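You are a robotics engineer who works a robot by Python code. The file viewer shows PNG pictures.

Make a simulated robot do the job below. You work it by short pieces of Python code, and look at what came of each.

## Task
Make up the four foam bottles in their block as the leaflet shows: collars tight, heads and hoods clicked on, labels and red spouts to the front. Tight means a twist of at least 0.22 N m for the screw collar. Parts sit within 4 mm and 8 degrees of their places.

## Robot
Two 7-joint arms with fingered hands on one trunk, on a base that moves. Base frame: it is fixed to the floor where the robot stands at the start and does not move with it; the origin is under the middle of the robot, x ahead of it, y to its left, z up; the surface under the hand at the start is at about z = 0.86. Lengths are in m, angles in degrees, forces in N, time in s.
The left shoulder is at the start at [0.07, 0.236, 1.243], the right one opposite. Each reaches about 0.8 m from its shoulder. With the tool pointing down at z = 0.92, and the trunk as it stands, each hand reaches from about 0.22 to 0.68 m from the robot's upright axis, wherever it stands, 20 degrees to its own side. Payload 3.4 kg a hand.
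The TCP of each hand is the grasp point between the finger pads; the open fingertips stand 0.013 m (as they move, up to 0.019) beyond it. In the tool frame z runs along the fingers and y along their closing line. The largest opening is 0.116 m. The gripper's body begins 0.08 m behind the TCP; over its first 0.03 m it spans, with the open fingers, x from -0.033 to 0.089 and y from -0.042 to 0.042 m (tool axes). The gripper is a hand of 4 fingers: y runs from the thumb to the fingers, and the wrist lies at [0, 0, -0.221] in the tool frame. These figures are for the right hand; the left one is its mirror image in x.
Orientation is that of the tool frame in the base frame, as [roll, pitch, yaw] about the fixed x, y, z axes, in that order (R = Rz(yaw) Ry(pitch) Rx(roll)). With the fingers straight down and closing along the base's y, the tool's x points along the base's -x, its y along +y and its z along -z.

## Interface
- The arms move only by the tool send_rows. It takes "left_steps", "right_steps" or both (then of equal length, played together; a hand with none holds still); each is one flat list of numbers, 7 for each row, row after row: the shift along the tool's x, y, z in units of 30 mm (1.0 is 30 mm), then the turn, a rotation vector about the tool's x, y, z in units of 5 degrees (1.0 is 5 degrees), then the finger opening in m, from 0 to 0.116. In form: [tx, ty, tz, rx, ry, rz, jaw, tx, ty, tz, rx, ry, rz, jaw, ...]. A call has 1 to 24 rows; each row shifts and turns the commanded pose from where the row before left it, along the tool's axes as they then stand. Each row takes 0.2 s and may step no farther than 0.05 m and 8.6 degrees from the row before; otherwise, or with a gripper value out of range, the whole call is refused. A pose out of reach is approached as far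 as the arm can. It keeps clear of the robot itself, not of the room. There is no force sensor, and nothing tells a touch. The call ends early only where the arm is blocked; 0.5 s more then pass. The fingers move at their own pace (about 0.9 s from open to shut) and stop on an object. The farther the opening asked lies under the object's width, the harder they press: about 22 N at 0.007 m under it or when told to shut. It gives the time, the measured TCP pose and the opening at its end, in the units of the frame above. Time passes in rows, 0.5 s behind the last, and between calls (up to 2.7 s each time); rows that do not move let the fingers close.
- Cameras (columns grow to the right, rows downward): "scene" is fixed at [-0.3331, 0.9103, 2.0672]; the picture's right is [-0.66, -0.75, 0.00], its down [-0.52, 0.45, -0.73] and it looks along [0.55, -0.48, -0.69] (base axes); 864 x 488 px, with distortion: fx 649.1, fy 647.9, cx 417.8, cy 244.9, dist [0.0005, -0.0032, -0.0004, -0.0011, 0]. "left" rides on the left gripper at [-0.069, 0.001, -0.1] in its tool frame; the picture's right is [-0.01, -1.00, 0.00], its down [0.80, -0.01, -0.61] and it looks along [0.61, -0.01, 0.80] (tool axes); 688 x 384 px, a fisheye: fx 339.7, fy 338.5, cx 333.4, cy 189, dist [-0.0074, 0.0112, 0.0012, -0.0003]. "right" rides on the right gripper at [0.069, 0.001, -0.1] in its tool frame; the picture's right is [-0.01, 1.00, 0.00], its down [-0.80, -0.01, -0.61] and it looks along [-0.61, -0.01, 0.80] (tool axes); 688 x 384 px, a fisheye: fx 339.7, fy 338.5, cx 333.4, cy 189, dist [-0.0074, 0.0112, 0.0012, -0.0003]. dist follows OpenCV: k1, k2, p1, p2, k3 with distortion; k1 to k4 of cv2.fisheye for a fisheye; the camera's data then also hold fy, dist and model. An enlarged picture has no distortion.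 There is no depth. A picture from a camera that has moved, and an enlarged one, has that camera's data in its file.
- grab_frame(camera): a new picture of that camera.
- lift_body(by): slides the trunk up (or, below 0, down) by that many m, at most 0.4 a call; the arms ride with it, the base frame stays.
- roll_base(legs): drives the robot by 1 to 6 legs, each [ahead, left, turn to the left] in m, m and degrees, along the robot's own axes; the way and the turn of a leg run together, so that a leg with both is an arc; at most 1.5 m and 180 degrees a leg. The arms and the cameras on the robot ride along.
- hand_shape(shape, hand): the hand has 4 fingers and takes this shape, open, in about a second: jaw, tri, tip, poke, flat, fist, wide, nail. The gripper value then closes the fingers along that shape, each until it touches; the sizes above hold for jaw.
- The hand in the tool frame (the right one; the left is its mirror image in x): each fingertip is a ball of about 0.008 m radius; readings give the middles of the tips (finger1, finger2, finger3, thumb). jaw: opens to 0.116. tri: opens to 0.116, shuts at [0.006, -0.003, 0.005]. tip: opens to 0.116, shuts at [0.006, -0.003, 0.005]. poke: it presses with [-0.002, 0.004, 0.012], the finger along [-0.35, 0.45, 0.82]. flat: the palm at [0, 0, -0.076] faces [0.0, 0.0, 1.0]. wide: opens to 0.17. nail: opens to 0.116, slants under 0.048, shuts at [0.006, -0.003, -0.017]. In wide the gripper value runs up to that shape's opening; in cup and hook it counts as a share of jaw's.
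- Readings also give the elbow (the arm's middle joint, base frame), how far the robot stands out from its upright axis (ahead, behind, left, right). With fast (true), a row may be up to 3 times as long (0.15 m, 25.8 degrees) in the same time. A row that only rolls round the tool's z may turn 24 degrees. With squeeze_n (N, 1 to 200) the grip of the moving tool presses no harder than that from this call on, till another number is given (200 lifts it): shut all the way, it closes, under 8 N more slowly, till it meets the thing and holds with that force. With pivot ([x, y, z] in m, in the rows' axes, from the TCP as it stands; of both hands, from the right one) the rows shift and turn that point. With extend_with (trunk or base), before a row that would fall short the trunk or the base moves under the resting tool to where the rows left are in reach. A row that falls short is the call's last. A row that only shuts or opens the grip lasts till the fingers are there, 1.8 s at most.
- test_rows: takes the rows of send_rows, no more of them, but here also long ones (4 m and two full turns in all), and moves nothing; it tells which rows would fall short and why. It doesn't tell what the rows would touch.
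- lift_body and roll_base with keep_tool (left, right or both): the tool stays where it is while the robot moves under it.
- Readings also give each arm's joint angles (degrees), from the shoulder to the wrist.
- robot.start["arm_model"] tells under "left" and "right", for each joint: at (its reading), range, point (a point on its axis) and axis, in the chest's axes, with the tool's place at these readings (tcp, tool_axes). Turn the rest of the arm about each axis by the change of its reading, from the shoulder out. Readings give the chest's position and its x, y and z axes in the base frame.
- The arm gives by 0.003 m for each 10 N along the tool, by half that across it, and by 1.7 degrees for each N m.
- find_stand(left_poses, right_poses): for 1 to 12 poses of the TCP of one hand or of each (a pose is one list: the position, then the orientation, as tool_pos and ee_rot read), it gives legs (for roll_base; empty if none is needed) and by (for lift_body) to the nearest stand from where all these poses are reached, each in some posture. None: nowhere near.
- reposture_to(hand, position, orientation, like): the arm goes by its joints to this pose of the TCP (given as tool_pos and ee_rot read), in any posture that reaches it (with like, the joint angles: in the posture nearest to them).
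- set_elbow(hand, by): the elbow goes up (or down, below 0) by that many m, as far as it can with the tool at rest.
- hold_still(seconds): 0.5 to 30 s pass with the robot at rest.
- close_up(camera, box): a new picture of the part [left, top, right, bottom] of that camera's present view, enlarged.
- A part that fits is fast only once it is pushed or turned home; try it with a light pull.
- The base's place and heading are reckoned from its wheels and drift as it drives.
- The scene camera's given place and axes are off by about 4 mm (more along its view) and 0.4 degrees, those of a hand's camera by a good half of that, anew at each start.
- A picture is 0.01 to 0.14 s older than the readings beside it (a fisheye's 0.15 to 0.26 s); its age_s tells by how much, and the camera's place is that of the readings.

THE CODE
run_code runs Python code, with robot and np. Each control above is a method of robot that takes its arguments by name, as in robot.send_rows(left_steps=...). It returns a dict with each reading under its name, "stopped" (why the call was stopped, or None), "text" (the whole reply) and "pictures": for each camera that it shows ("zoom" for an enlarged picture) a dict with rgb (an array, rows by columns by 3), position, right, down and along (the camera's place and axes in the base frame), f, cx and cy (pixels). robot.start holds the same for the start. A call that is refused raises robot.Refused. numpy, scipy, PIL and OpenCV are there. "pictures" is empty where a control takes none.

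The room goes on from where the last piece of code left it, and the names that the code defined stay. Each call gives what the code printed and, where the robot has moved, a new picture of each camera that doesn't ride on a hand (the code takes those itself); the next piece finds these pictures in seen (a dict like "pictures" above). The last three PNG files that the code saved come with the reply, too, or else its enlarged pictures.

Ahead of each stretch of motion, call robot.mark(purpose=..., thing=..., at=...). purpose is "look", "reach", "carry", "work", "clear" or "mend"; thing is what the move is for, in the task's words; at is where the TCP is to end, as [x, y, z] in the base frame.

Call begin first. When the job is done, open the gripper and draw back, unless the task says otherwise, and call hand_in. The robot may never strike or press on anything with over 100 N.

Request:
begin()

```text
The code runs in /workdir/runs/start0.
t: 0.0
left_tool_pos: [0.3628, 0.3873, 1.1421]
left_ee_rot: [180.0, -0.1, 180.0]
left_opening: 0.1157
left_shape: jaw
left_fingertips: [[-0.0184, 0.0658, 0.0055], [0.0197, 0.0661, 0.0051], [0.0187, -0.0656, 0.005], [-0.0189, -0.0659, 0.0055]]
left_joint angles: [7.8, 95.7, 12.2, 118.0, 104.7, -104.7, 120.1]
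left_elbow: [0.0937, 0.5086, 1.2798]
right_tool_pos: [0.4742, -0.0145, 1.2333]
right_ee_rot: [-179.9, 0.0, 179.9]
right_opening: 0.1158
right_shape: jaw
right_fingertips: [[0.0189, 0.0661, 0.0044], [-0.0188, 0.0668, 0.0049], [-0.0193, -0.0663, 0.005], [0.019, -0.0659, 0.0054]]
right_joint angles: [105.0, 9.2, -70.4, 70.5, 97.5, -115.2, -24.4]
right_elbow: [0.3337, -0.2529, 1.3248]
trunk travel left (down, up): [-0.75, 0.19]
robot x, y, heading: [-0.0002, -0.0032, -0.2]
stands out: [0.521, 0.263, 0.576, 0.324]
chest position: [0.0031, 0.0024, 1.2432]
chest axes: [[1.0, 0.0, -0.0024], [0.0, 1.0, -0.0015], [0.0024, 0.0015, 1.0]]
at 0 s; pictures: scene
```

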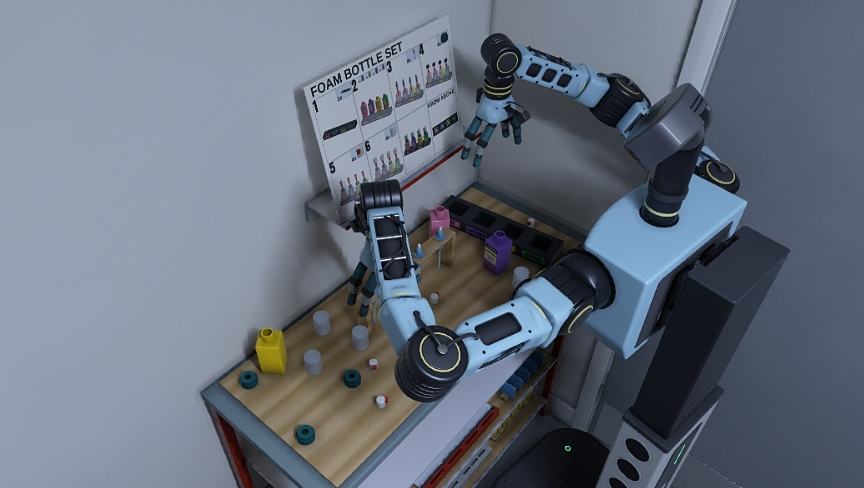

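```python
import numpy as np
from PIL import Image
print(robot.start.keys())
print(robot.start["arm_model"])
def save(p,name): Image.fromarray(np.asarray(p['rgb']).astype('uint8')).save(name)
r=robot.close_up(camera="scene",box=[290,0,490,230])
print(r['text']); print({k:v for k,v in r['pictures']['zoom'].items() if k!='rgb'})
save(r['pictures']['zoom'],'a.png')
for c in ['left','right']:
    r=robot.grab_frame(camera=c); save(r['pictures'][c],c+'.png');print({k:v for k,v in r['pictures'][c].items() if k!='rgb'})
```

```text
dict_keys(['stopped', 'text', 't', 'left_tool_pos', 'left_ee_rot', 'left_opening', 'left_shape', 'left_fingertips', 'left_joint angles', 'left_elbow', 'right_tool_pos', 'right_ee_rot', 'right_opening', 'right_shape', 'right_fingertips', 'right_joint angles', 'right_elbow', 'trunk travel left (down, up)', 'robot x, y, heading', 'stands out', 'chest position', 'chest axes', 'pictures', 'arm_model'])
{'left': {'at': [7.8, 95.66, 12.18, 118.01, 104.67, -104.71, 120.08], 'range': [[-66.0, 170.0], [-23.0, 147.0], [-147.0, 147.0], [2.0, 144.0], [-164.0, 164.0], [-115.0, 115.0], [-172.0, 172.0]], 'point': [[0.067, 0.1674, 0.0005], [0.067, 0.2343, 0.0006], [0.0659, 0.3159, 0.0087], [0.0902, 0.5058, 0.0375], [0.1836, 0.4835, 0.0695], [0.356, 0.3832, 0.1224], [0.3563, 0.3833, 0.0674]], 'axis': [[0.0, -1.0, -0.0015], [0.9904, -0.0002, 0.1382], [0.0136, -0.995, -0.099], [0.3434, 0.0977, -0.9341], [-0.8355, 0.4861, -0.2563], [-0.502, -0.8649, -0.0038], [-0.004, -0.0021, 1.0]], 'slides': [False, False, False, False, False, False, False], 'tcp': [0.3569, 0.3836, -0.099], 'tool_axes': [[-1.0, 0.0008, -0.004], [0.0008, 1.0, 0.0021], [0.004, 0.0021, -1.0]]}, 'right': {'at': [104.97, 9.17, -70.42, 70.5, 97.49, -115.22, -24.43], 'range': [[-66.0, 170.0], [-23.0, 147.0],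 [-147.0, 147.0], [2.0, 144.0], [-164.0, 164.0], [-115.0, 115.0], [-172.0, 172.0]], 'point': [[0.067, -0.171, 0.0], [0.067, -0.2379, -0.0001], [0.1452, -0.251, 0.021], [0.3293, -0.2549, 0.0807], [0.3907, -0.1882, 0.1258], [0.4675, -0.0184, 0.2143], [0.4677, -0.0183, 0.1593]], 'axis': [[0.0, -1.0, -0.0015], [0.2607, 0.0014, -0.9654], [0.9531, -0.1597, 0.2571], [-0.2972, -0.3322, 0.8952], [0.3724, 0.823, 0.429], [0.9104, -0.4136, 0.0031], [0.0042, 0.0016, -1.0]], 'slides': [False, False, False, False, False, False, False], 'tcp': [0.4684, -0.018, -0.0071], 'tool_axes': [[-1.0, 0.0, -0.0042], [0.0, 1.0, 0.0016], [0.0042, 0.0016, -1.0]]}}
2.11 times; it has an f, cx and cy of its own
{'position': array([-0.3331,  0.9103,  2.0672]), 'right': array([-0.66  , -0.7513,  0.    ]), 'down': array([-0.5152,  0.4526, -0.7278]), 'along': array([ 0.5468, -0.4804, -0.6857]), 'f': 1370.5, 'cx': 490.5, 'cy': 517.8, 'age_s': 0.096}
{'position': array([0.4324, 0.3874, 1.2413]), 'right': array([ 0.0077, -1.    ,  0.0013]), 'down': array([-0.7936, -0.0053,  0.6085]), 'along': array([-0.6084, -0.0057, -0.7936]), 'f': 339.7, 'cx': 333.4, 'cy': 189.0, 'fy': 338.5, 'dist': array([-0.0074,  0.0112,  0.0012, -0.0003]), 'model': 'fisheye', 'age_s': 0.205}
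{'position': array([ 0.4055, -0.0139,  1.3344]), 'right': array([ 9.4e-03,  1.0e+00, -9.0e-04]), 'down': array([ 0.7948, -0.0068,  0.6068]), 'along': array([ 0.6068, -0.0065, -0.7948]), 'f': 339.7, 'cx': 333.4, 'cy': 189.0, 'fy': 338.5, 'dist': array([-0.0074,  0.0112,  0.0012, -0.0003]), 'model': 'fisheye', 'age_s': 0.254}
at 0 s; pictures: a.png, left.png, right.png
```

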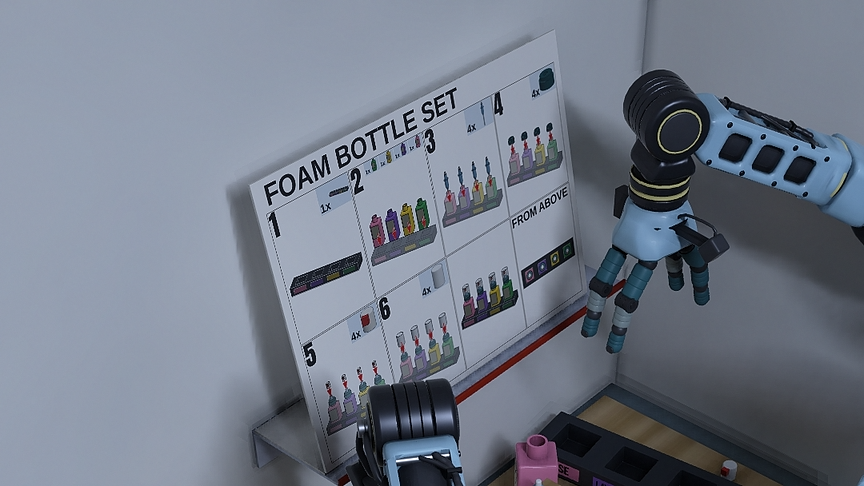

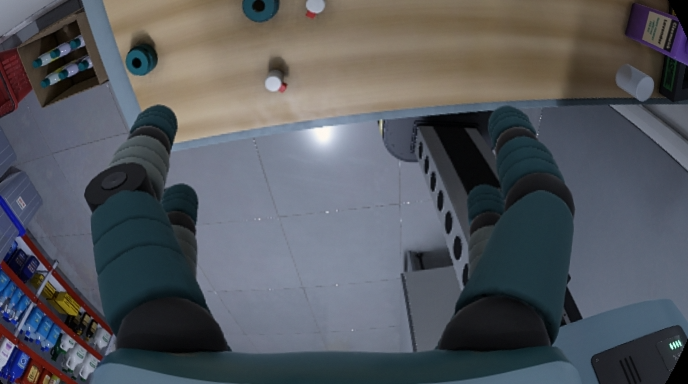

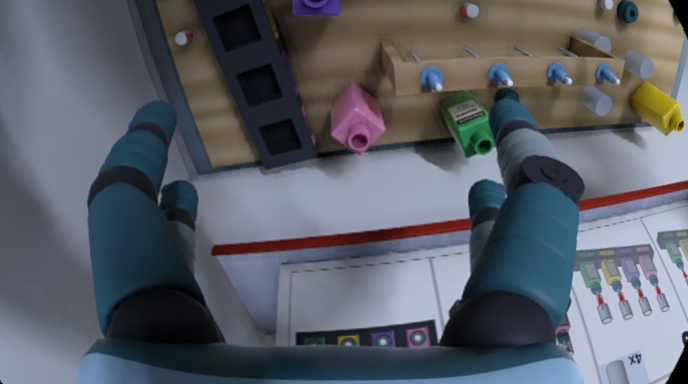

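```python
def zoom(cam,box,name=None):
    r=robot.close_up(camera=cam,box=[int(b) for b in box]); p=r['pictures']['zoom']
    if name: save(p,name)
    return p
zoom('scene',[305,65,405,130],'a.png');zoom('scene',[375,25,475,105],'b.png');zoom('scene',[380,90,480,160],'c.png')
```

```text
at 0 s; pictures: a.png, b.png, c.png
```

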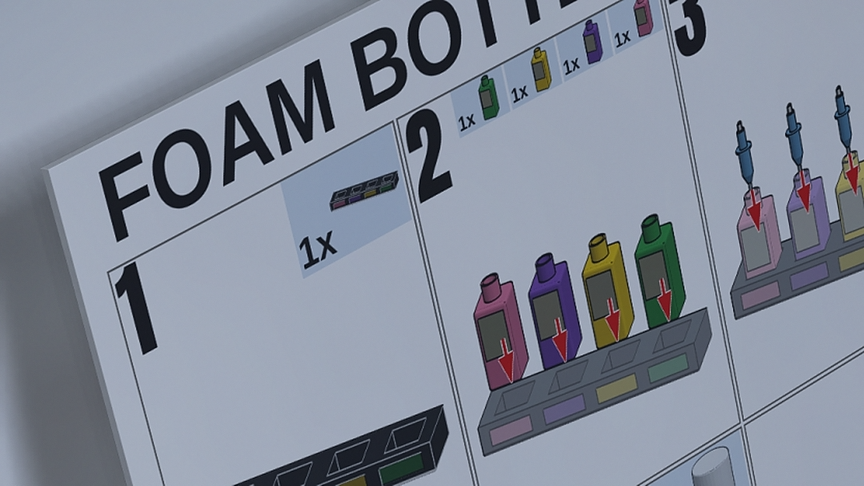

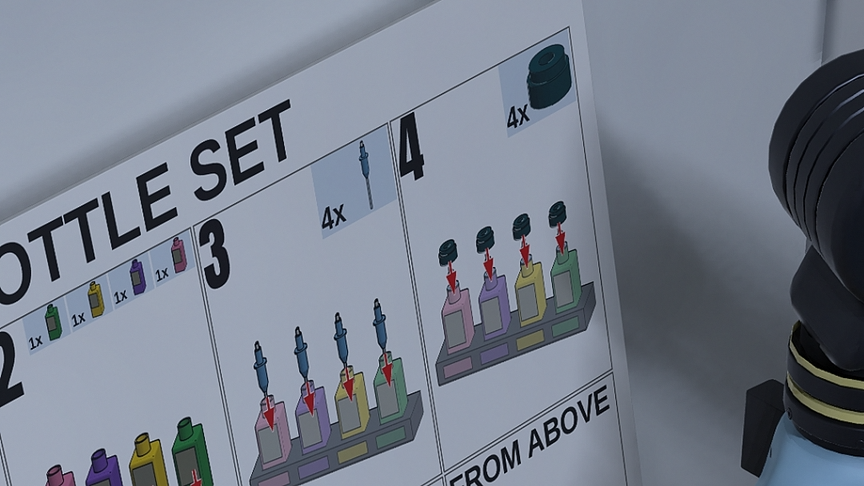

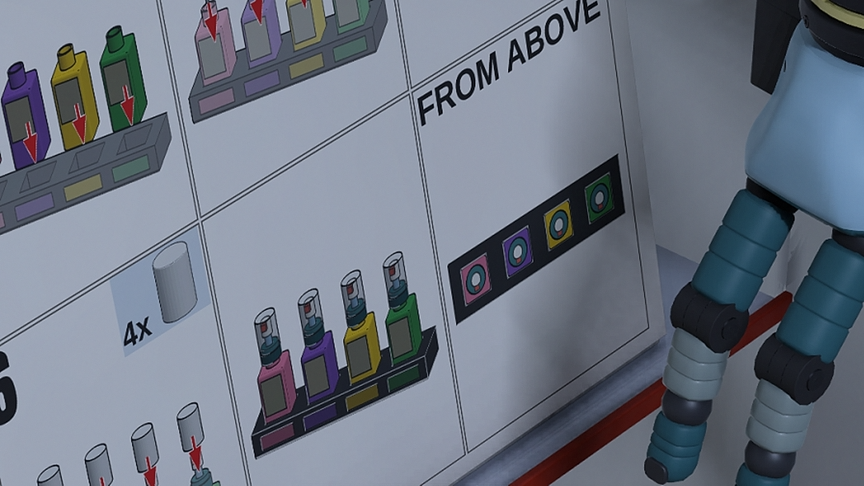

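```python
zoom('scene',[315,135,425,210],'a.png');zoom('scene',[400,180,600,310],'b.png');zoom('scene',[200,280,440,460],'c.png')
```

```text
at 0 s; pictures: a.png, b.png, c.png
```

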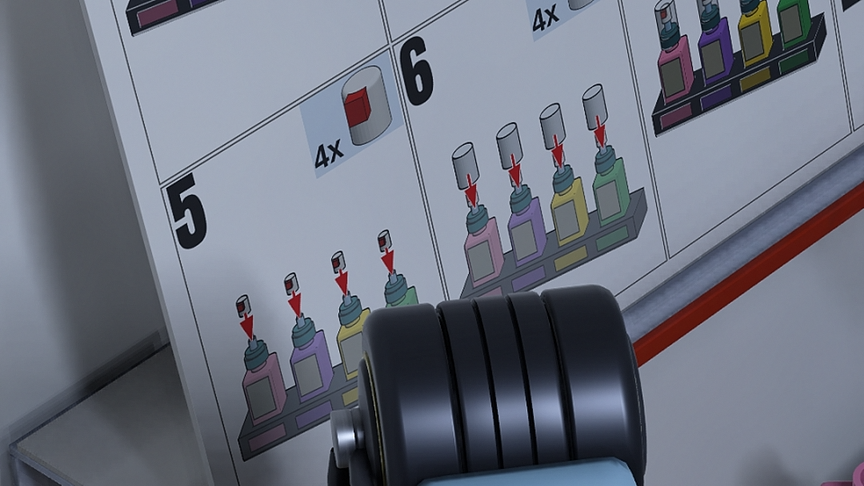

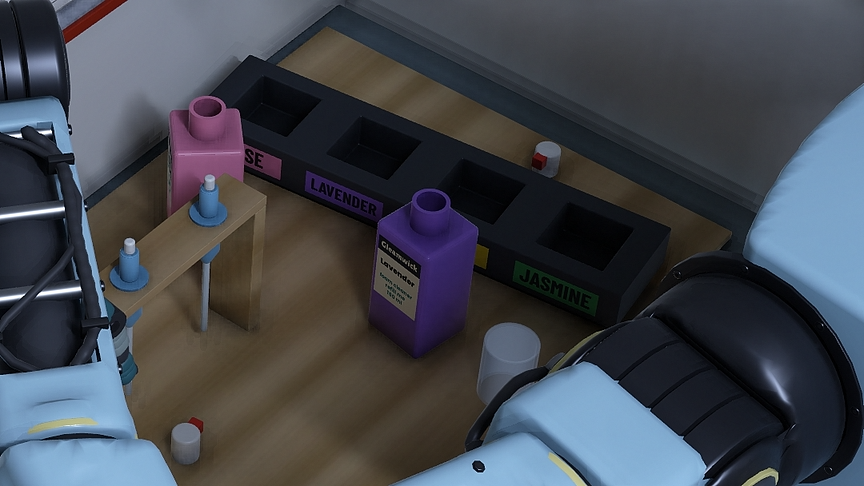

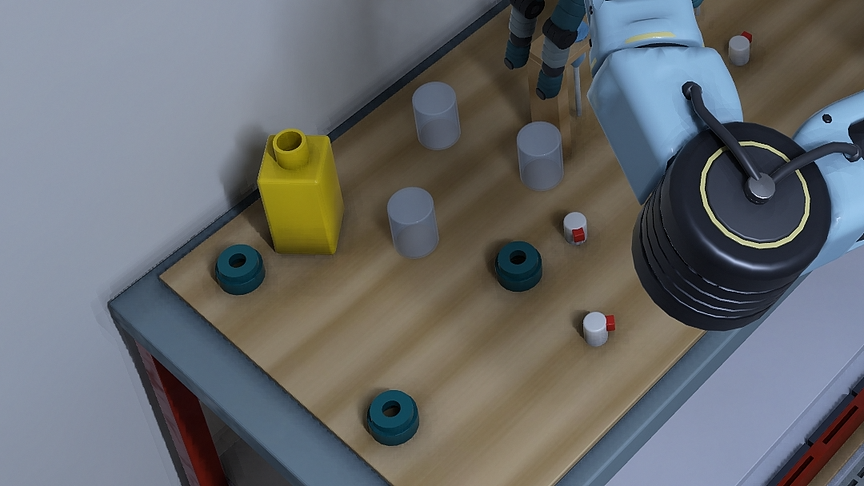

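```python
pa=zoom('right',[140,0,400,190],'a.png');pb=zoom('right',[370,0,600,170],'b.png');pc=zoom('right',[530,0,688,150],'c.png')
for p in (pa,pb,pc): print({k:v for k,v in p.items() if k!='rgb'}, p['rgb'].shape)
```

```text
{'position': array([ 0.4055, -0.0139,  1.3344]), 'right': array([ 9.4e-03,  1.0e+00, -9.0e-04]), 'down': array([ 0.7948, -0.0068,  0.6068]), 'along': array([ 0.6068, -0.0065, -0.7948]), 'f': 721.0, 'cx': 527.1, 'cy': 601.2, 'age_s': 0.254} (688, 688, 3)
{'position': array([ 0.4055, -0.0139,  1.3344]), 'right': array([ 9.4e-03,  1.0e+00, -9.0e-04]), 'down': array([ 0.7948, -0.0068,  0.6068]), 'along': array([ 0.6068, -0.0065, -0.7948]), 'f': 652.0, 'cx': -70.7, 'cy': 632.1, 'age_s': 0.254} (688, 688, 3)
{'position': array([ 0.4055, -0.0139,  1.3344]), 'right': array([ 9.4e-03,  1.0e+00, -9.0e-04]), 'down': array([ 0.7948, -0.0068,  0.6068]), 'along': array([ 0.6068, -0.0065, -0.7948]), 'f': 341.7, 'cx': -44.9, 'cy': 732.6, 'age_s': 0.254} (688, 688, 3)
at 0 s; pictures: a.png, b.png, c.png
```

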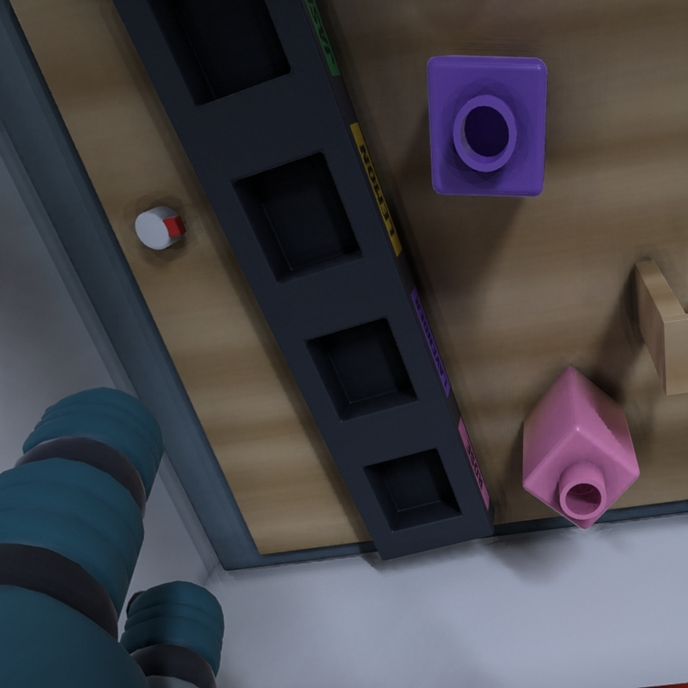

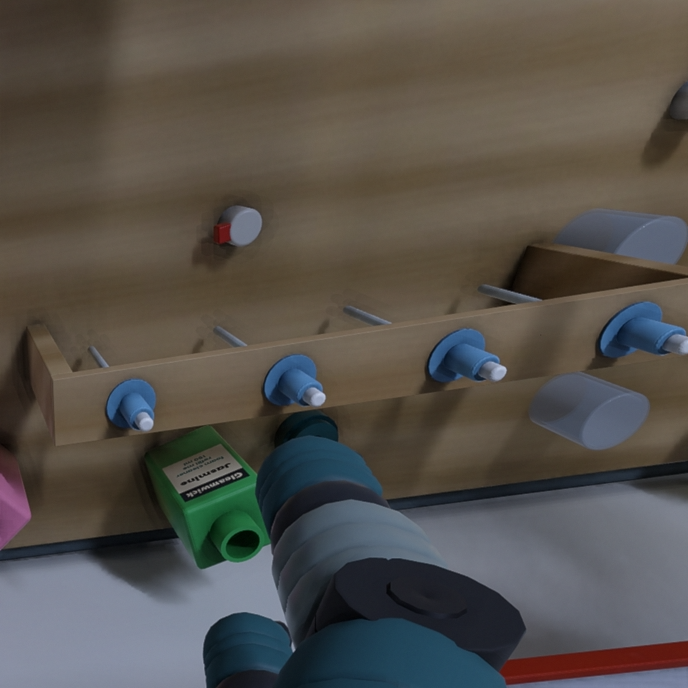

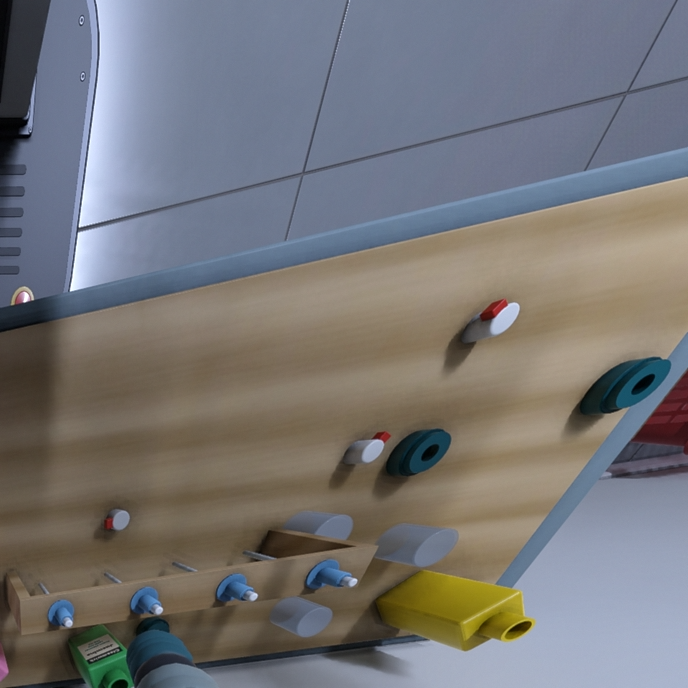

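```python
import cv2
from scipy.spatial.transform import Rotation as Rot
def ray(p,u,v):
    if p.get('model')=='fisheye':
        K=np.array([[p['f'],0,p['cx']],[0,p['fy'],p['cy']],[0,0,1.]])
        x,y=cv2.fisheye.undistortPoints(np.array([[[u,v]]],float),K,np.array(p['dist'],float))[0,0]
    elif 'dist' in p and p['dist'] is not None:
        K=np.array([[p['f'],0,p['cx']],[0,p.get('fy',p['f']),p['cy']],[0,0,1.]])
        x,y=cv2.undistortPoints(np.array([[[u,v]]],float),K,np.array(p['dist'],float))[0,0]
    else:
        x=(u-p['cx'])/p['f'];y=(v-p['cy'])/p['f']
    d=x*np.array(p['right'])+y*np.array(p['down'])+np.array(p['along'])
    return np.array(p['position'],float),d/np.linalg.norm(d)
def onz(p,u,v,z):
    o,d=ray(p,u,v); return o+d*(z-o[2])/d[2]
def tri(*obs):
    A=np.zeros((3,3));b=np.zeros(3);rs=[]
    for p,u,v in obs:
        o,d=ray(p,u,v);M=np.eye(3)-np.outer(d,d);A+=M;b+=M@o;rs.append((o,M))
    X=np.linalg.solve(A,b)
    return X.round(4),[round(float(np.linalg.norm(M@(X-o))),4) for o,M in rs]
def proj(p,X):
    X=np.atleast_2d(np.array(X,float))-np.array(p['position'])
    c=np.stack([X@p['right'],X@p['down'],X@p['along']],1)
    if p.get('model')=='fisheye':
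        r=np.hypot(c[:,0],c[:,1]);th=np.arctan2(r,c[:,2]);k=p['dist']
        td=th*(1+k[0]*th**2+k[1]*th**4+k[2]*th**6+k[3]*th**8)
        return np.stack([p['cx']+p['f']*td*c[:,0]/r,p['cy']+p['fy']*td*c[:,1]/r],1)
    return np.stack([p['cx']+p['f']*c[:,0]/c[:,2],p['cy']+p.get('fy',p['f'])*c[:,1]/c[:,2]],1)
def savebright(p,name,g=0.6):
    a=np.asarray(p['rgb']).astype(float)/255
    Image.fromarray((255*a**g).astype('uint8')).save(name)
s1=zoom('scene',[430,185,574,266]);savebright(s1,'a.png')
r1=zoom('right',[190,0,370,180]);savebright(r1,'b.png')
l1=zoom('left',[590,0,688,110]);savebright(l1,'c.png')
for p in (s1,r1,l1): print({k:v for k,v in p.items() if k in('f','cx','cy')}, p['rgb'].shape)
```

```text
{'f': 3887.6, 'cx': -72.7, 'cy': 359.4} (486, 864, 3)
{'f': 1065.7, 'cx': 550.3, 'cy': 716.5} (688, 688, 3)
{'f': 372.7, 'cx': -111.4, 'cy': 799.1} (688, 688, 3)
at 0 s; pictures: a.png, b.png, c.png
```

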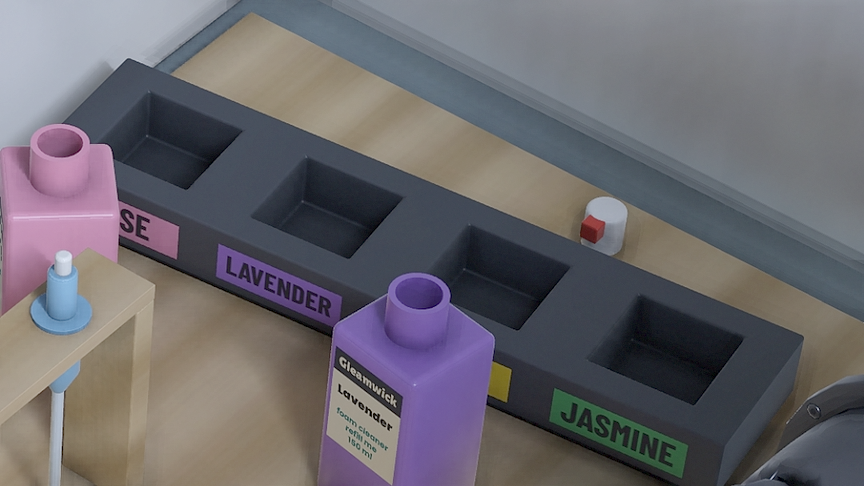

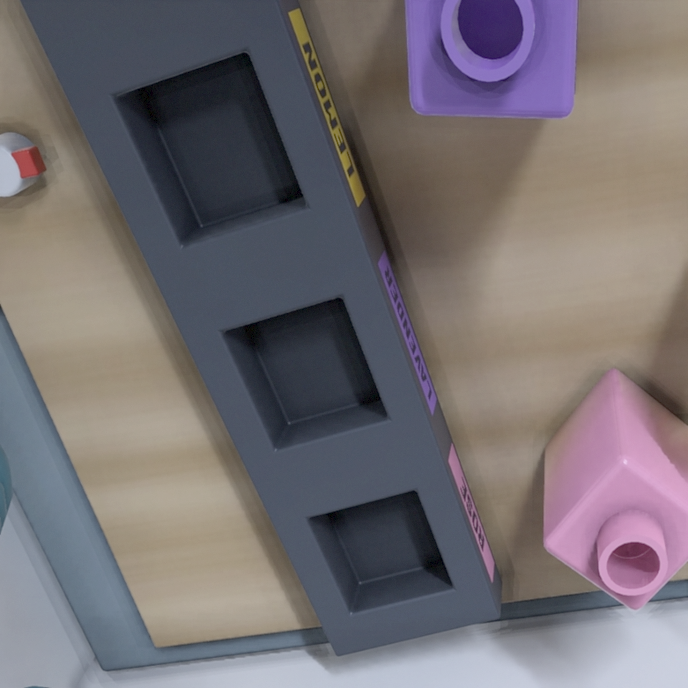

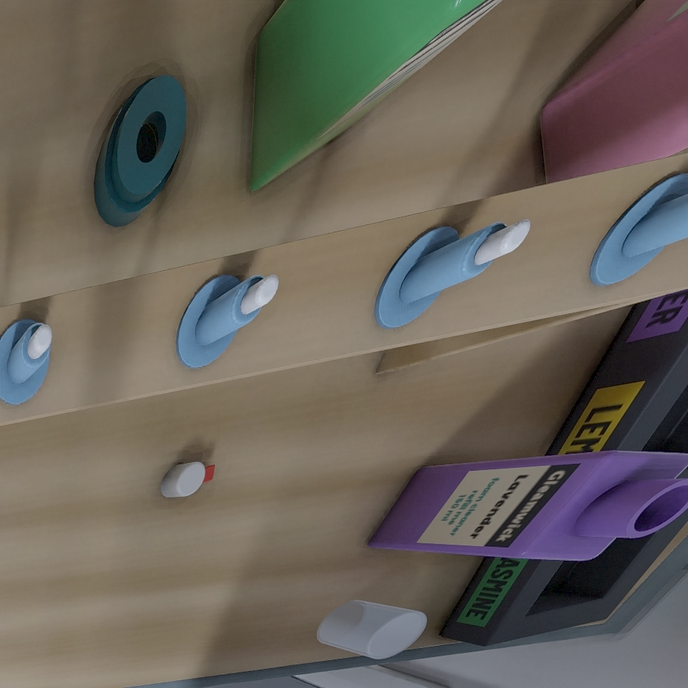

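```python
for n,a,b in [('lav far-y',(307,156),(275,451)),('lav near-y',(404,198),(221,331)),('lav near+y',(349,258),(343,297)),('lav far+y',(251,216),(388,419)),
 ('rose far-y',(148,91),(352,613)),('rose near-y',(243,131),(307,518)),('rose near+y',(186,188),(417,490)),
 ('lem far-y',(469,224),(183,246)),('lem near-y',(570,267),(114,96)),('lem near+y',(518,329),(249,50)),('blk far -y',(128,58),(337,655)),
 ('pink mouth',(59,141),(632,568)),('purple mouth',(418,292),(488,33)),('wood corner',(250,12),(155,647)),('head',(606,209),(2,166))]:
    print(n,tri((s1,*a),(r1,*b)))
s2=zoom('scene',[220,300,400,455]);savebright(s2,'a.png',0.8)
s3=zoom('scene',[400,195,560,310]);savebright(s3,'b.png',0.8)
r2=zoom('right',[400,0,630,160]);savebright(r2,'c.png',0.8)
```

```text
lav far-y (array([ 0.5943, -0.1383,  0.8906]), [0.002, 0.002])
lav near-y (array([ 0.5436, -0.152 ,  0.889 ]), [0.001, 0.001])
lav near+y (array([ 0.5289, -0.0994,  0.8929]), [0.0015, 0.0015])
lav far+y (array([ 0.5792, -0.0865,  0.8931]), [0.0019, 0.0019])
rose far-y (array([ 0.6756, -0.1134,  0.8938]), [0.0021, 0.0021])
rose near-y (array([ 0.6267, -0.1287,  0.8909]), [0.0019, 0.0019])
rose near+y (array([ 0.6114, -0.0764,  0.8951]), [0.0018, 0.0018])
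lem far-y (array([ 0.5104, -0.1602,  0.89  ]), [0.001, 0.001])
lem near-y (array([ 0.4597, -0.1737,  0.8896]), [0.0002, 0.0002])
lem near+y (array([ 0.4451, -0.1215,  0.8934]), [0.0008, 0.0008])
blk far -y (array([ 0.7002, -0.1238,  0.8936]), [0.002, 0.002])
pink mouth (array([0.6031, 0.014 , 0.9798]), [0.0024, 0.0024])
purple mouth (array([ 0.4334, -0.0332,  0.9771]), [0.0016, 0.0016])
wood corner (array([ 0.7235, -0.2328,  0.8507]), [0.0017, 0.0017])
head (array([ 0.4842, -0.2278,  0.8772]), [0.0004, 0.0004])
at 0 s; pictures: a.png, b.png, c.png
```

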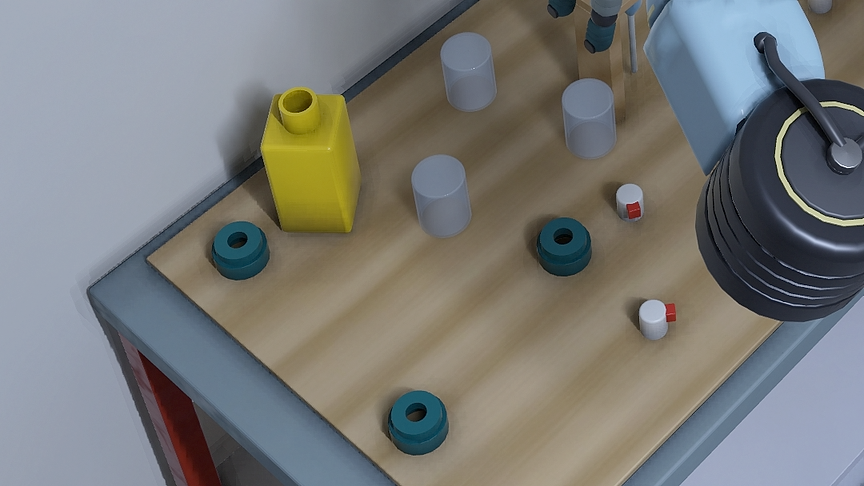

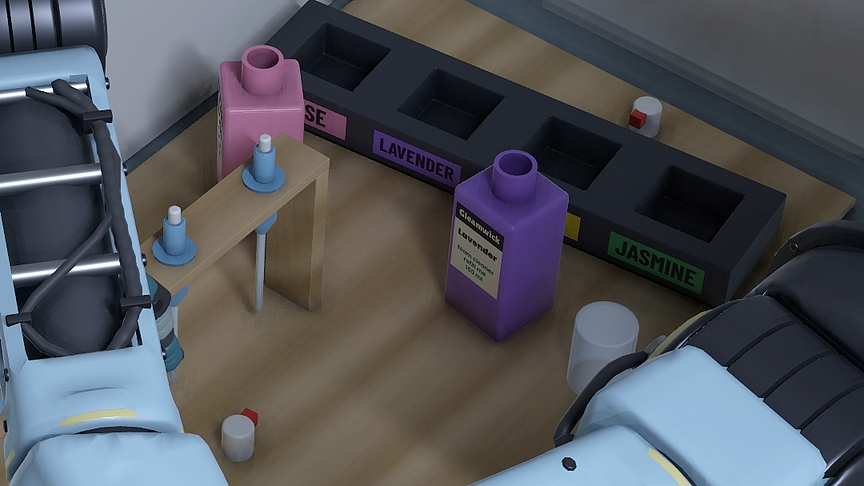

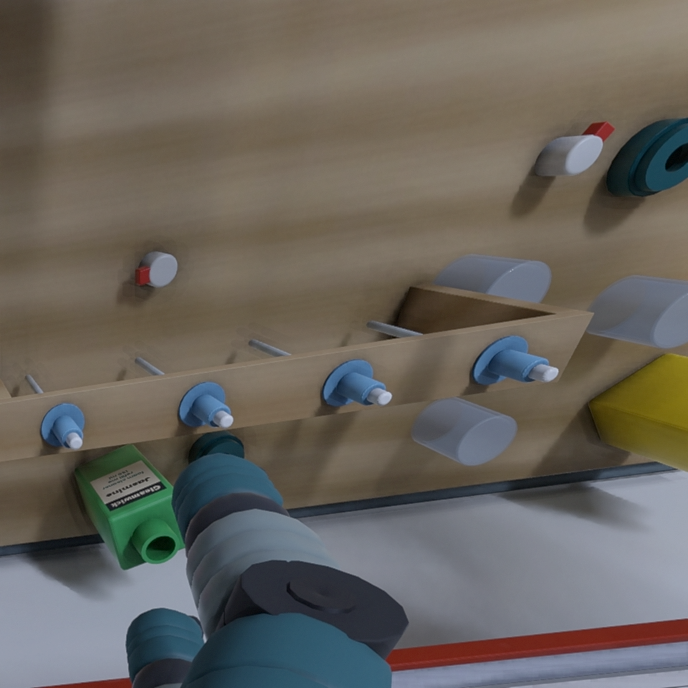

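```python
s4=zoom('scene',[400,110,544,191]);savebright(s4,'a.png',0.8)
r3=zoom('right',[170,130,370,330]);savebright(r3,'b.png',0.8)
l2=zoom('left',[330,60,580,310]);savebright(l2,'c.png',0.7)
```

```text
at 0 s; pictures: a.png, b.png, c.png
```

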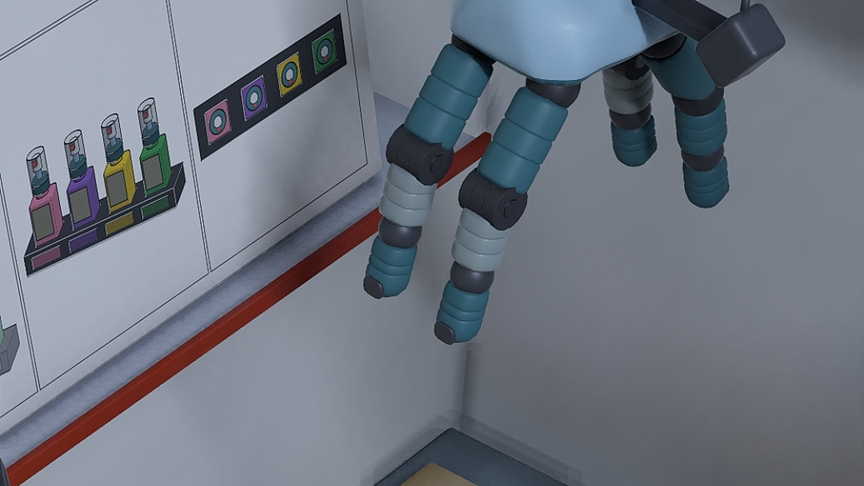

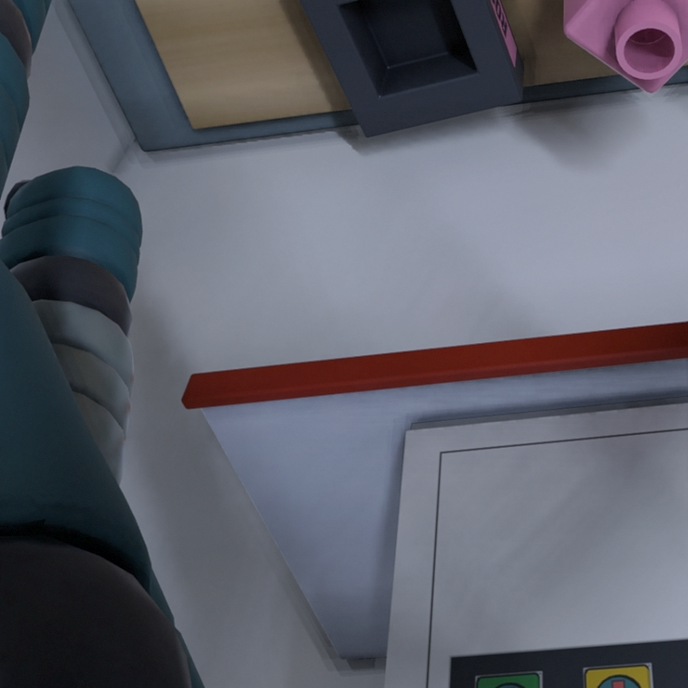

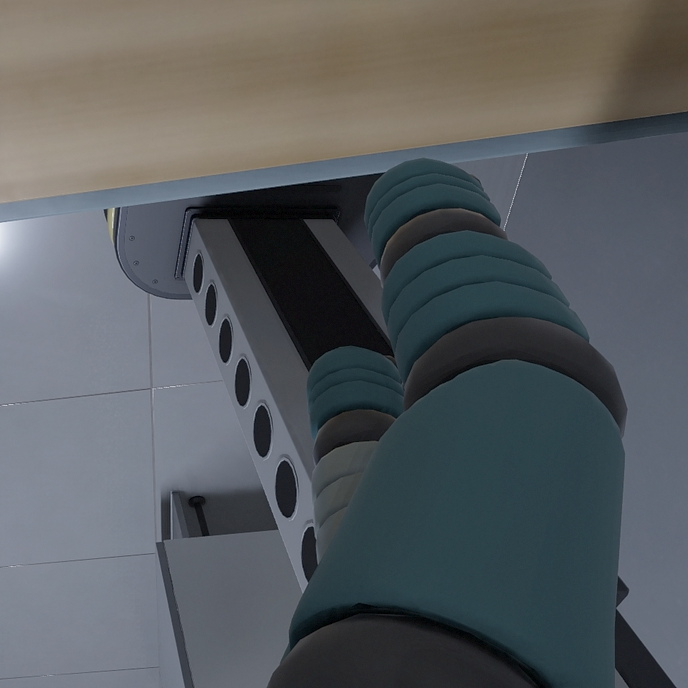

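```python
s5=zoom('scene',[400,320,700,488]);savebright(s5,'a.png',0.6)
l3=zoom('left',[90,0,400,130]);savebright(l3,'b.png',0.8)
l4=zoom('left',[0,0,688,120]);savebright(l4,'c.png',0.8)
for p in (l3,l4): print({k:v for k,v in p.items() if k in('f','cx','cy')}, p['rgb'].shape)
```

```text
{'f': 559.1, 'cx': 563.2, 'cy': 613.2} (688, 688, 3)
{'f': 175.0, 'cx': 312.6, 'cy': 375.1} (688, 688, 3)
at 0 s; pictures: a.png, b.png, c.png
```

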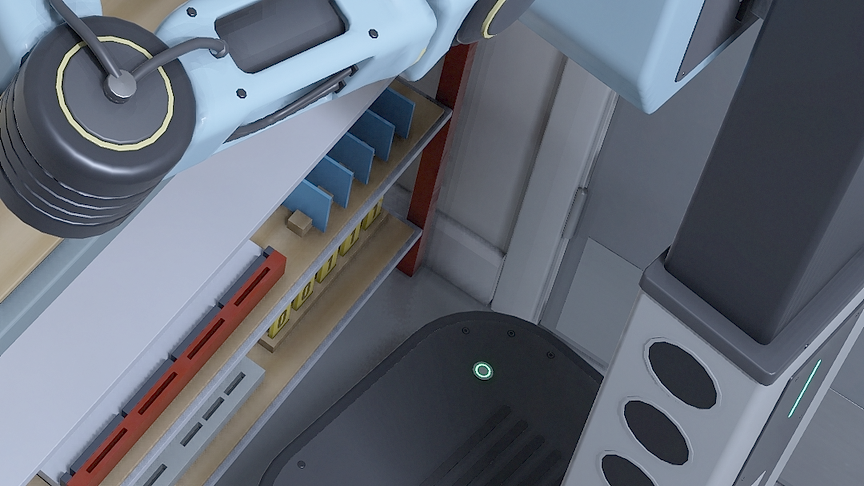

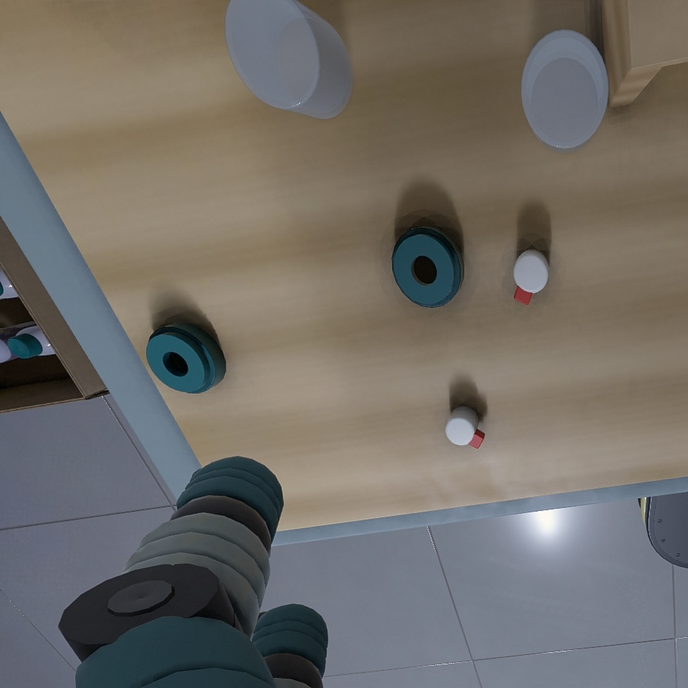

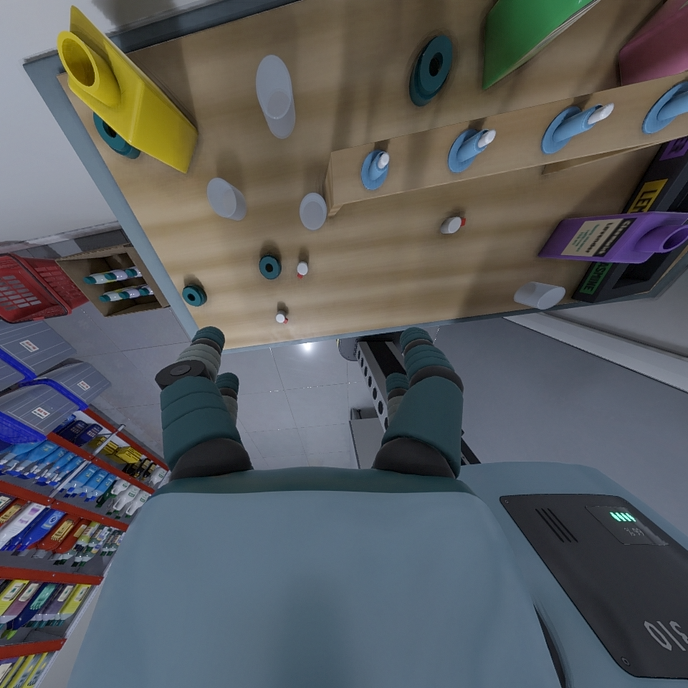

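```python
obs={
'headA':[(pc,505,319),(s2,653,311),(l3,461,428)],
'headB':[(pc,373,451),(s2,629,194),(l3,531,272),(r2,581,154)],
'headC':[(pb,244,225),(s3,237,428),(l1,188,478)],
'collA':[(pc,431,452),(s2,563,236),(l3,424,270)],
'collB':[(pc,645,381),(s2,416,411),(l3,176,364)],
'yellow':[(pc,518,629),(s2,298,101),(l4,78,58)],
'hood1':[(s2,588,100),(l3,565,88),(r2,513,283)],
'hood2':[(s2,439,177),(l3,272,46),(pc,433,545)],
'hood3':[(s2,466,55),(r2,482,438),(l4,273,85)],
'hood4':[(s3,606,327),(l1,396,634)],
'pump1':[(s3,265,139),(pb,146,424)],
'pump2':[(s3,174,210),(pb,317,398),(l1,513,236)],
'pump3':[(pb,497,373),(l1,265,289)],
'pump4':[(r2,549,374),(l1,41,339)],
'flange1':[(s3,264,178),(pb,131,404)],
'flange2':[(s3,174,250),(pb,290,380)],
'shelf':[(s4,488,132),(r3,186,407)],
'woodL':[(s2,147,259),(l4,57,76)],
'tabR':[(s4,452,427),(r3,144,151)],
'purple':[(s3,515,163),(r1,488,33),(l1,667,508)],
}
for k,o in obs.items(): print(k,*tri(*o))
print('green mouth',onz(pb,242,544,0.978),'collD',onz(l1,151,136,0.878),'collC',onz(s2,238,240,0.878))
print('shelf edge',[onz(r3,u,v,1.18).round(3) for u,v in [(186,407),(688,358)]])
print('table front',[onz(l3,u,v,0.853).round(3) for u,v in [(275,545),(640,497)]],[onz(pc,u,v,0.853).round(3) for u,v in [(0,308),(688,149)]])
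for z in (0.15,0.2,0.25,0.3): print('base',z,[onz(s5,u,v,z).round(3) for u,v in [(275,460),(420,330),(470,311),(540,325)]])
print('post',onz(s5,412,277,0).round(3))
```

```text
headA [0.3057 0.4549 0.8841] [0.0035, 0.0025, 0.0038]
headB [0.3925 0.407  0.8848] [0.0023, 0.0027, 0.0032, 0.0005]
headC [0.4512 0.17   0.8813] [0.0019, 0.0028, 0.0041]
collA [0.3936 0.4648 0.8858] [0.0026, 0.0022, 0.0026]
collB [0.3451 0.6195 0.8864] [0.002, 0.0008, 0.0021]
yellow [0.5415 0.5707 0.9837] [0.0016, 0.0025, 0.0022]
hood1 [0.4613 0.3877 0.9084] [0.001, 0.0047, 0.0041]
hood2 [0.4755 0.51   0.9096] [0.0014, 0.0022, 0.0013]
hood3 [0.5587 0.4301 0.9079] [0.0035, 0.0013, 0.0038]
hood4 [ 0.3528 -0.0401  0.9028] [0.0052, 0.0052]
pump1 [0.5184 0.0912 1.0142] [0.0024, 0.0024]
pump2 [0.508  0.1702 1.0166] [0.0036, 0.0009, 0.0036]
pump3 [0.4976 0.2498 1.0193] [0.0011, 0.0011]
pump4 [0.4855 0.3289 1.0197] [0.0006, 0.0006]
flange1 [0.5185 0.0912 0.9836] [0.0026, 0.0026]
flange2 [0.5067 0.1713 0.9847] [0.0023, 0.0023]
shelf [ 0.5854 -0.1046  1.1739] [0.0032, 0.0032]
woodL [0.584  0.6892 0.8625] [0.0005, 0.0005]
tabR [ 0.7424 -0.2677  0.8447] [0.0021, 0.0021]
purple [ 0.4343 -0.0332  0.9823] [0.0048, 0.0012, 0.0052]
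green mouth [0.61023047 0.17868562 0.978     ] collD [0.58912116 0.25172844 0.878     ] collC [0.54372649 0.63618425 0.878     ]
shelf edge [array([ 0.583, -0.103,  1.18 ]), array([0.568, 0.01 , 1.18 ])]
table front [array([0.202, 0.616, 0.853]), array([0.246, 0.327, 0.853])] [array([0.288, 0.028, 0.853]), array([0.214, 0.551, 0.853])]
base 0.15 [array([0.234, 0.089, 0.15 ]), array([ 0.234, -0.149,  0.15 ]), array([ 0.212, -0.212,  0.15 ]), array([ 0.147, -0.258,  0.15 ])]
base 0.2 [array([0.22, 0.11, 0.2 ]), array([ 0.219, -0.122,  0.2  ]), array([ 0.197, -0.182,  0.2  ]), array([ 0.134, -0.227,  0.2  ])]
base 0.25 [array([0.205, 0.132, 0.25 ]), array([ 0.204, -0.094,  0.25 ]), array([ 0.183, -0.153,  0.25 ]), array([ 0.122, -0.197,  0.25 ])]
base 0.3 [array([0.19 , 0.153, 0.3  ]), array([ 0.189, -0.067,  0.3  ]), array([ 0.169, -0.124,  0.3  ]), array([ 0.109, -0.166,  0.3  ])]
post [ 0.333 -0.282  0.   ]
at 0 s; pictures: none, as the robot has not moved
```

```python
s6=zoom('scene',[280,170,424,251]);savebright(s6,'a.png',0.8)
r4=zoom('right',[420,60,520,160]);savebright(r4,'b.png',0.8)
r5=zoom('right',[560,100,688,260]);savebright(r5,'c.png',0.8)
TH=np.radians(8.0)
def uv(P):
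    P=np.array(P,float);c,s=np.cos(TH),np.sin(TH)
    Q=P.copy();Q[...,0]=P[...,0]*c+P[...,1]*s;Q[...,1]=-P[...,0]*s+P[...,1]*c;return Q
def xy(P):
    P=np.array(P,float);c,s=np.cos(TH),np.sin(TH)
    Q=P.copy();Q[...,0]=P[...,0]*c-P[...,1]*s;Q[...,1]=P[...,0]*s+P[...,1]*c;return Q
def onu(p,a,b,u0):
    o,d=ray(p,a,b);o=uv(o);d=uv(d);return o+d*(u0-o[0])/d[0]
np.set_printoptions(precision=4,suppress=True,linewidth=160)
for a,b in [(191,374),(182,398),(187,407),(688,323),(688,349),(688,358)]: print(onu(r3,a,b,0.563))
for a,b in [(488,132),(7,465),(10,484)]: print(onu(s4,a,b,0.563))
print('wall?',uv(onz(r3,338,656,1.168)), 'leaflet foot',uv(onz(r3,405,430,1.168)))
```

```text
[ 0.563  -0.185   1.1699]
[ 0.563  -0.1849  1.1773]
[ 0.563  -0.1827  1.1802]
[ 0.563  -0.0682  1.1705]
[ 0.563  -0.0689  1.1784]
[ 0.563  -0.0691  1.181 ]
[ 0.563  -0.1838  1.1719]
[0.563  0.1133 1.1755]
[0.563  0.1119 1.1657]
wall? [ 0.6949 -0.1885  1.168 ] leaflet foot [ 0.5922 -0.141   1.168 ]
at 0 s; pictures: a.png, b.png, c.png
```

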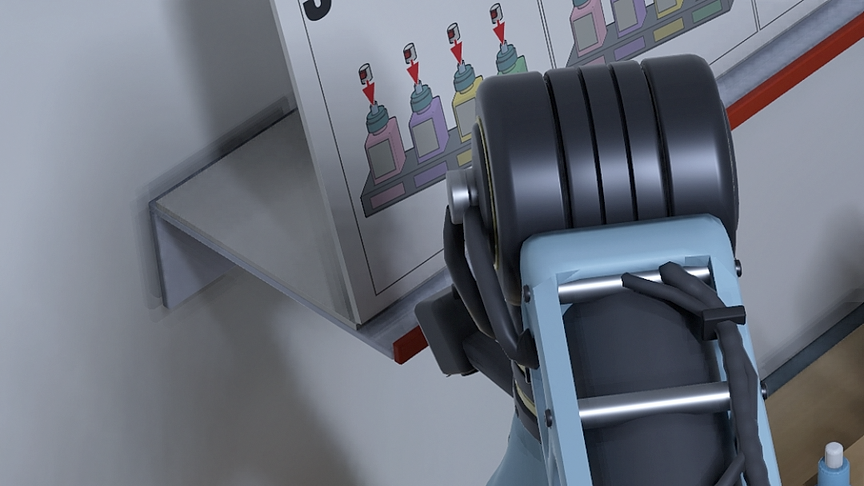

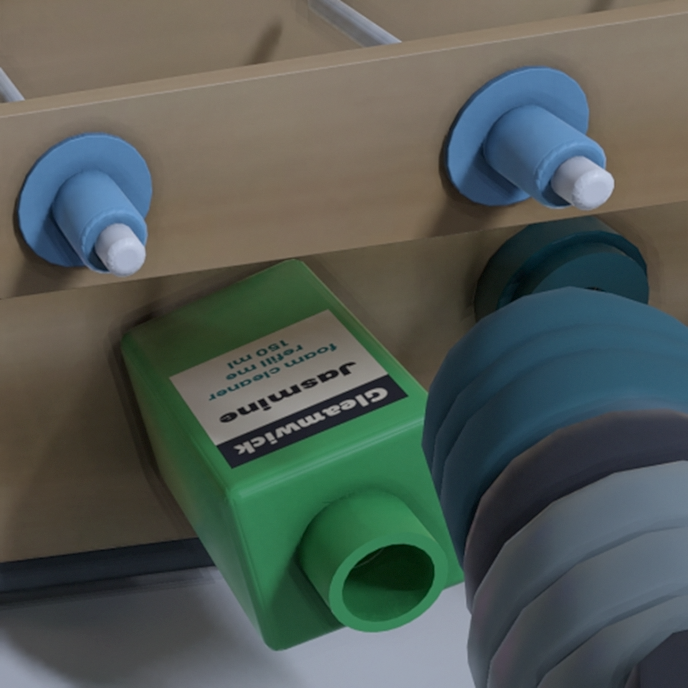

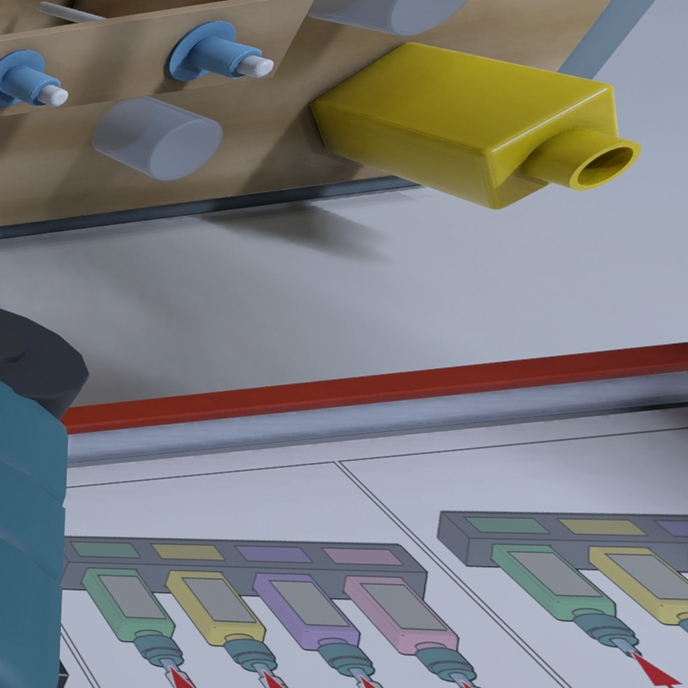

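```python
print('shelf L',onu(s6,395,345,0.563),onu(s6,398,364,0.563),uv(onz(s6,152,205,1.17)),onu(s6,165,307,0.695))
def quad(p,pts,z):
    Q=np.array([uv(onz(p,a,b,z)) for a,b in pts])
    print(Q[:,:2].round(4).tolist(),'centre',((Q[0]+Q[2])/2)[:2])
    for i in range(len(Q)-1):
        d=Q[i+1]-Q[i];print('   len %.4f ang %.1f'%(np.linalg.norm(d),np.degrees(np.arctan2(d[1],d[0]))))
print('purple');quad(pa,[(427,55),(547,57),(543,197),(431,194)],0.96)
print('pink');quad(r1,[(543,540),(625,460),(720,528),(636,612)],0.96)
print('green');quad(r4,[(440,412),(228,492),(272,652),(475,580)],0.96)
print('yellow');quad(s2,[(261,150),(337,152),(345,95),(272,94)],0.965);quad(r5,[(612,84),(488,152),(497,209)],0.965)
print('block');quad(s1,[(62,124),(128,58),(803,337),(726,452)],0.89)
print('pocket');quad(r1,[(114,96),(249,50),(308,207),(183,246)],0.892)
print('rack',[uv(onz(pb,a,b,0.984)) for a,b in [(53,377),(56,446)]],[uv(onz(l4,a,b,0.984)) for a,b in [(331,151),(334,205)]])
print('leg',tri((s1,148,451+34),(pb,28,326)))
for k,o in obs.items(): print(k,uv(tri(*o)[0]))
```

```text
shelf L [0.563  0.2852 1.1729] [0.563  0.2847 1.1638] [0.6859 0.2867 1.17  ] [0.695  0.2811 1.1123]
purple
[[0.3948, -0.1118], [0.4028, -0.0627], [0.4532, -0.0713], [0.4445, -0.1217]] centre [ 0.424  -0.0915]
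   len 0.0497 ang 80.7
   len 0.0511 ang -9.6
   len 0.0512 ang -99.9
pink
[[0.5957, -0.1029], [0.5672, -0.0675], [0.6007, -0.034], [0.634, -0.0701]] centre [ 0.5982 -0.0684]
   len 0.0454 ang 128.8
   len 0.0474 ang 45.1
   len 0.0492 ang -47.4
green
[[0.5974, 0.106], [0.6107, 0.0604], [0.657, 0.0749], [0.6434, 0.1212]] centre [0.6272 0.0905]
   len 0.0475 ang -73.8
   len 0.0485 ang 17.4
   len 0.0482 ang 106.4
yellow
[[0.6126, 0.5266], [0.5723, 0.4942], [0.6061, 0.4582], [0.6452, 0.4906]] centre [0.6093 0.4924]
   len 0.0517 ang -141.2
   len 0.0493 ang -46.9
   len 0.0508 ang 39.7
[[0.5823, 0.4922], [0.6117, 0.4564], [0.6484, 0.4851]] centre [0.6153 0.4886]
   len 0.0463 ang -50.6
   len 0.0466 ang 38.0
block
[[0.6691, -0.1638], [0.6764, -0.2229], [0.3261, -0.2643], [0.3129, -0.1798]] centre [ 0.4976 -0.2141]
   len 0.0595 ang -83.0
   len 0.3527 ang -173.3
   len 0.0855 ang 98.9
pocket
[[0.431, -0.235], [0.4246, -0.1822], [0.4773, -0.1761], [0.4836, -0.2284]] centre [ 0.4542 -0.2055]
   len 0.0532 ang 96.9
   len 0.0530 ang 6.6
   len 0.0527 ang -83.1
rack [array([ 0.5084, -0.0218,  0.984 ]), array([ 0.546 , -0.0214,  0.984 ])] [array([0.5459, 0.2973, 0.984 ]), array([0.5091, 0.2966, 0.984 ])]
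leg (array([0.5052, 0.0491, 0.8647]), [0.0029, 0.0029])
headA [0.366  0.4079 0.8841]
headB [0.4453 0.3484 0.8848]
headC [0.4705 0.1056 0.8813]
collA [0.4545 0.4055 0.8858]
collB [0.428  0.5654 0.8864]
yellow [0.6157 0.4898 0.9837]
hood1 [0.5108 0.3197 0.9084]
hood2 [0.5419 0.4389 0.9096]
hood3 [0.6131 0.3482 0.9079]
hood4 [ 0.3438 -0.0888  0.9028]
pump1 [0.526  0.0182 1.0142]
pump2 [0.5267 0.0978 1.0166]
pump3 [0.5275 0.1781 1.0193]
pump4 [0.5265 0.2581 1.0197]
flange1 [0.5261 0.0182 0.9836]
flange2 [0.5256 0.0991 0.9847]
shelf [ 0.5651 -0.1851  1.1739]
woodL [0.6742 0.6012 0.8625]
tabR [ 0.6979 -0.3684  0.8447]
purple [ 0.4255 -0.0933  0.9823]
at 0 s; pictures: none, as the robot has not moved
```

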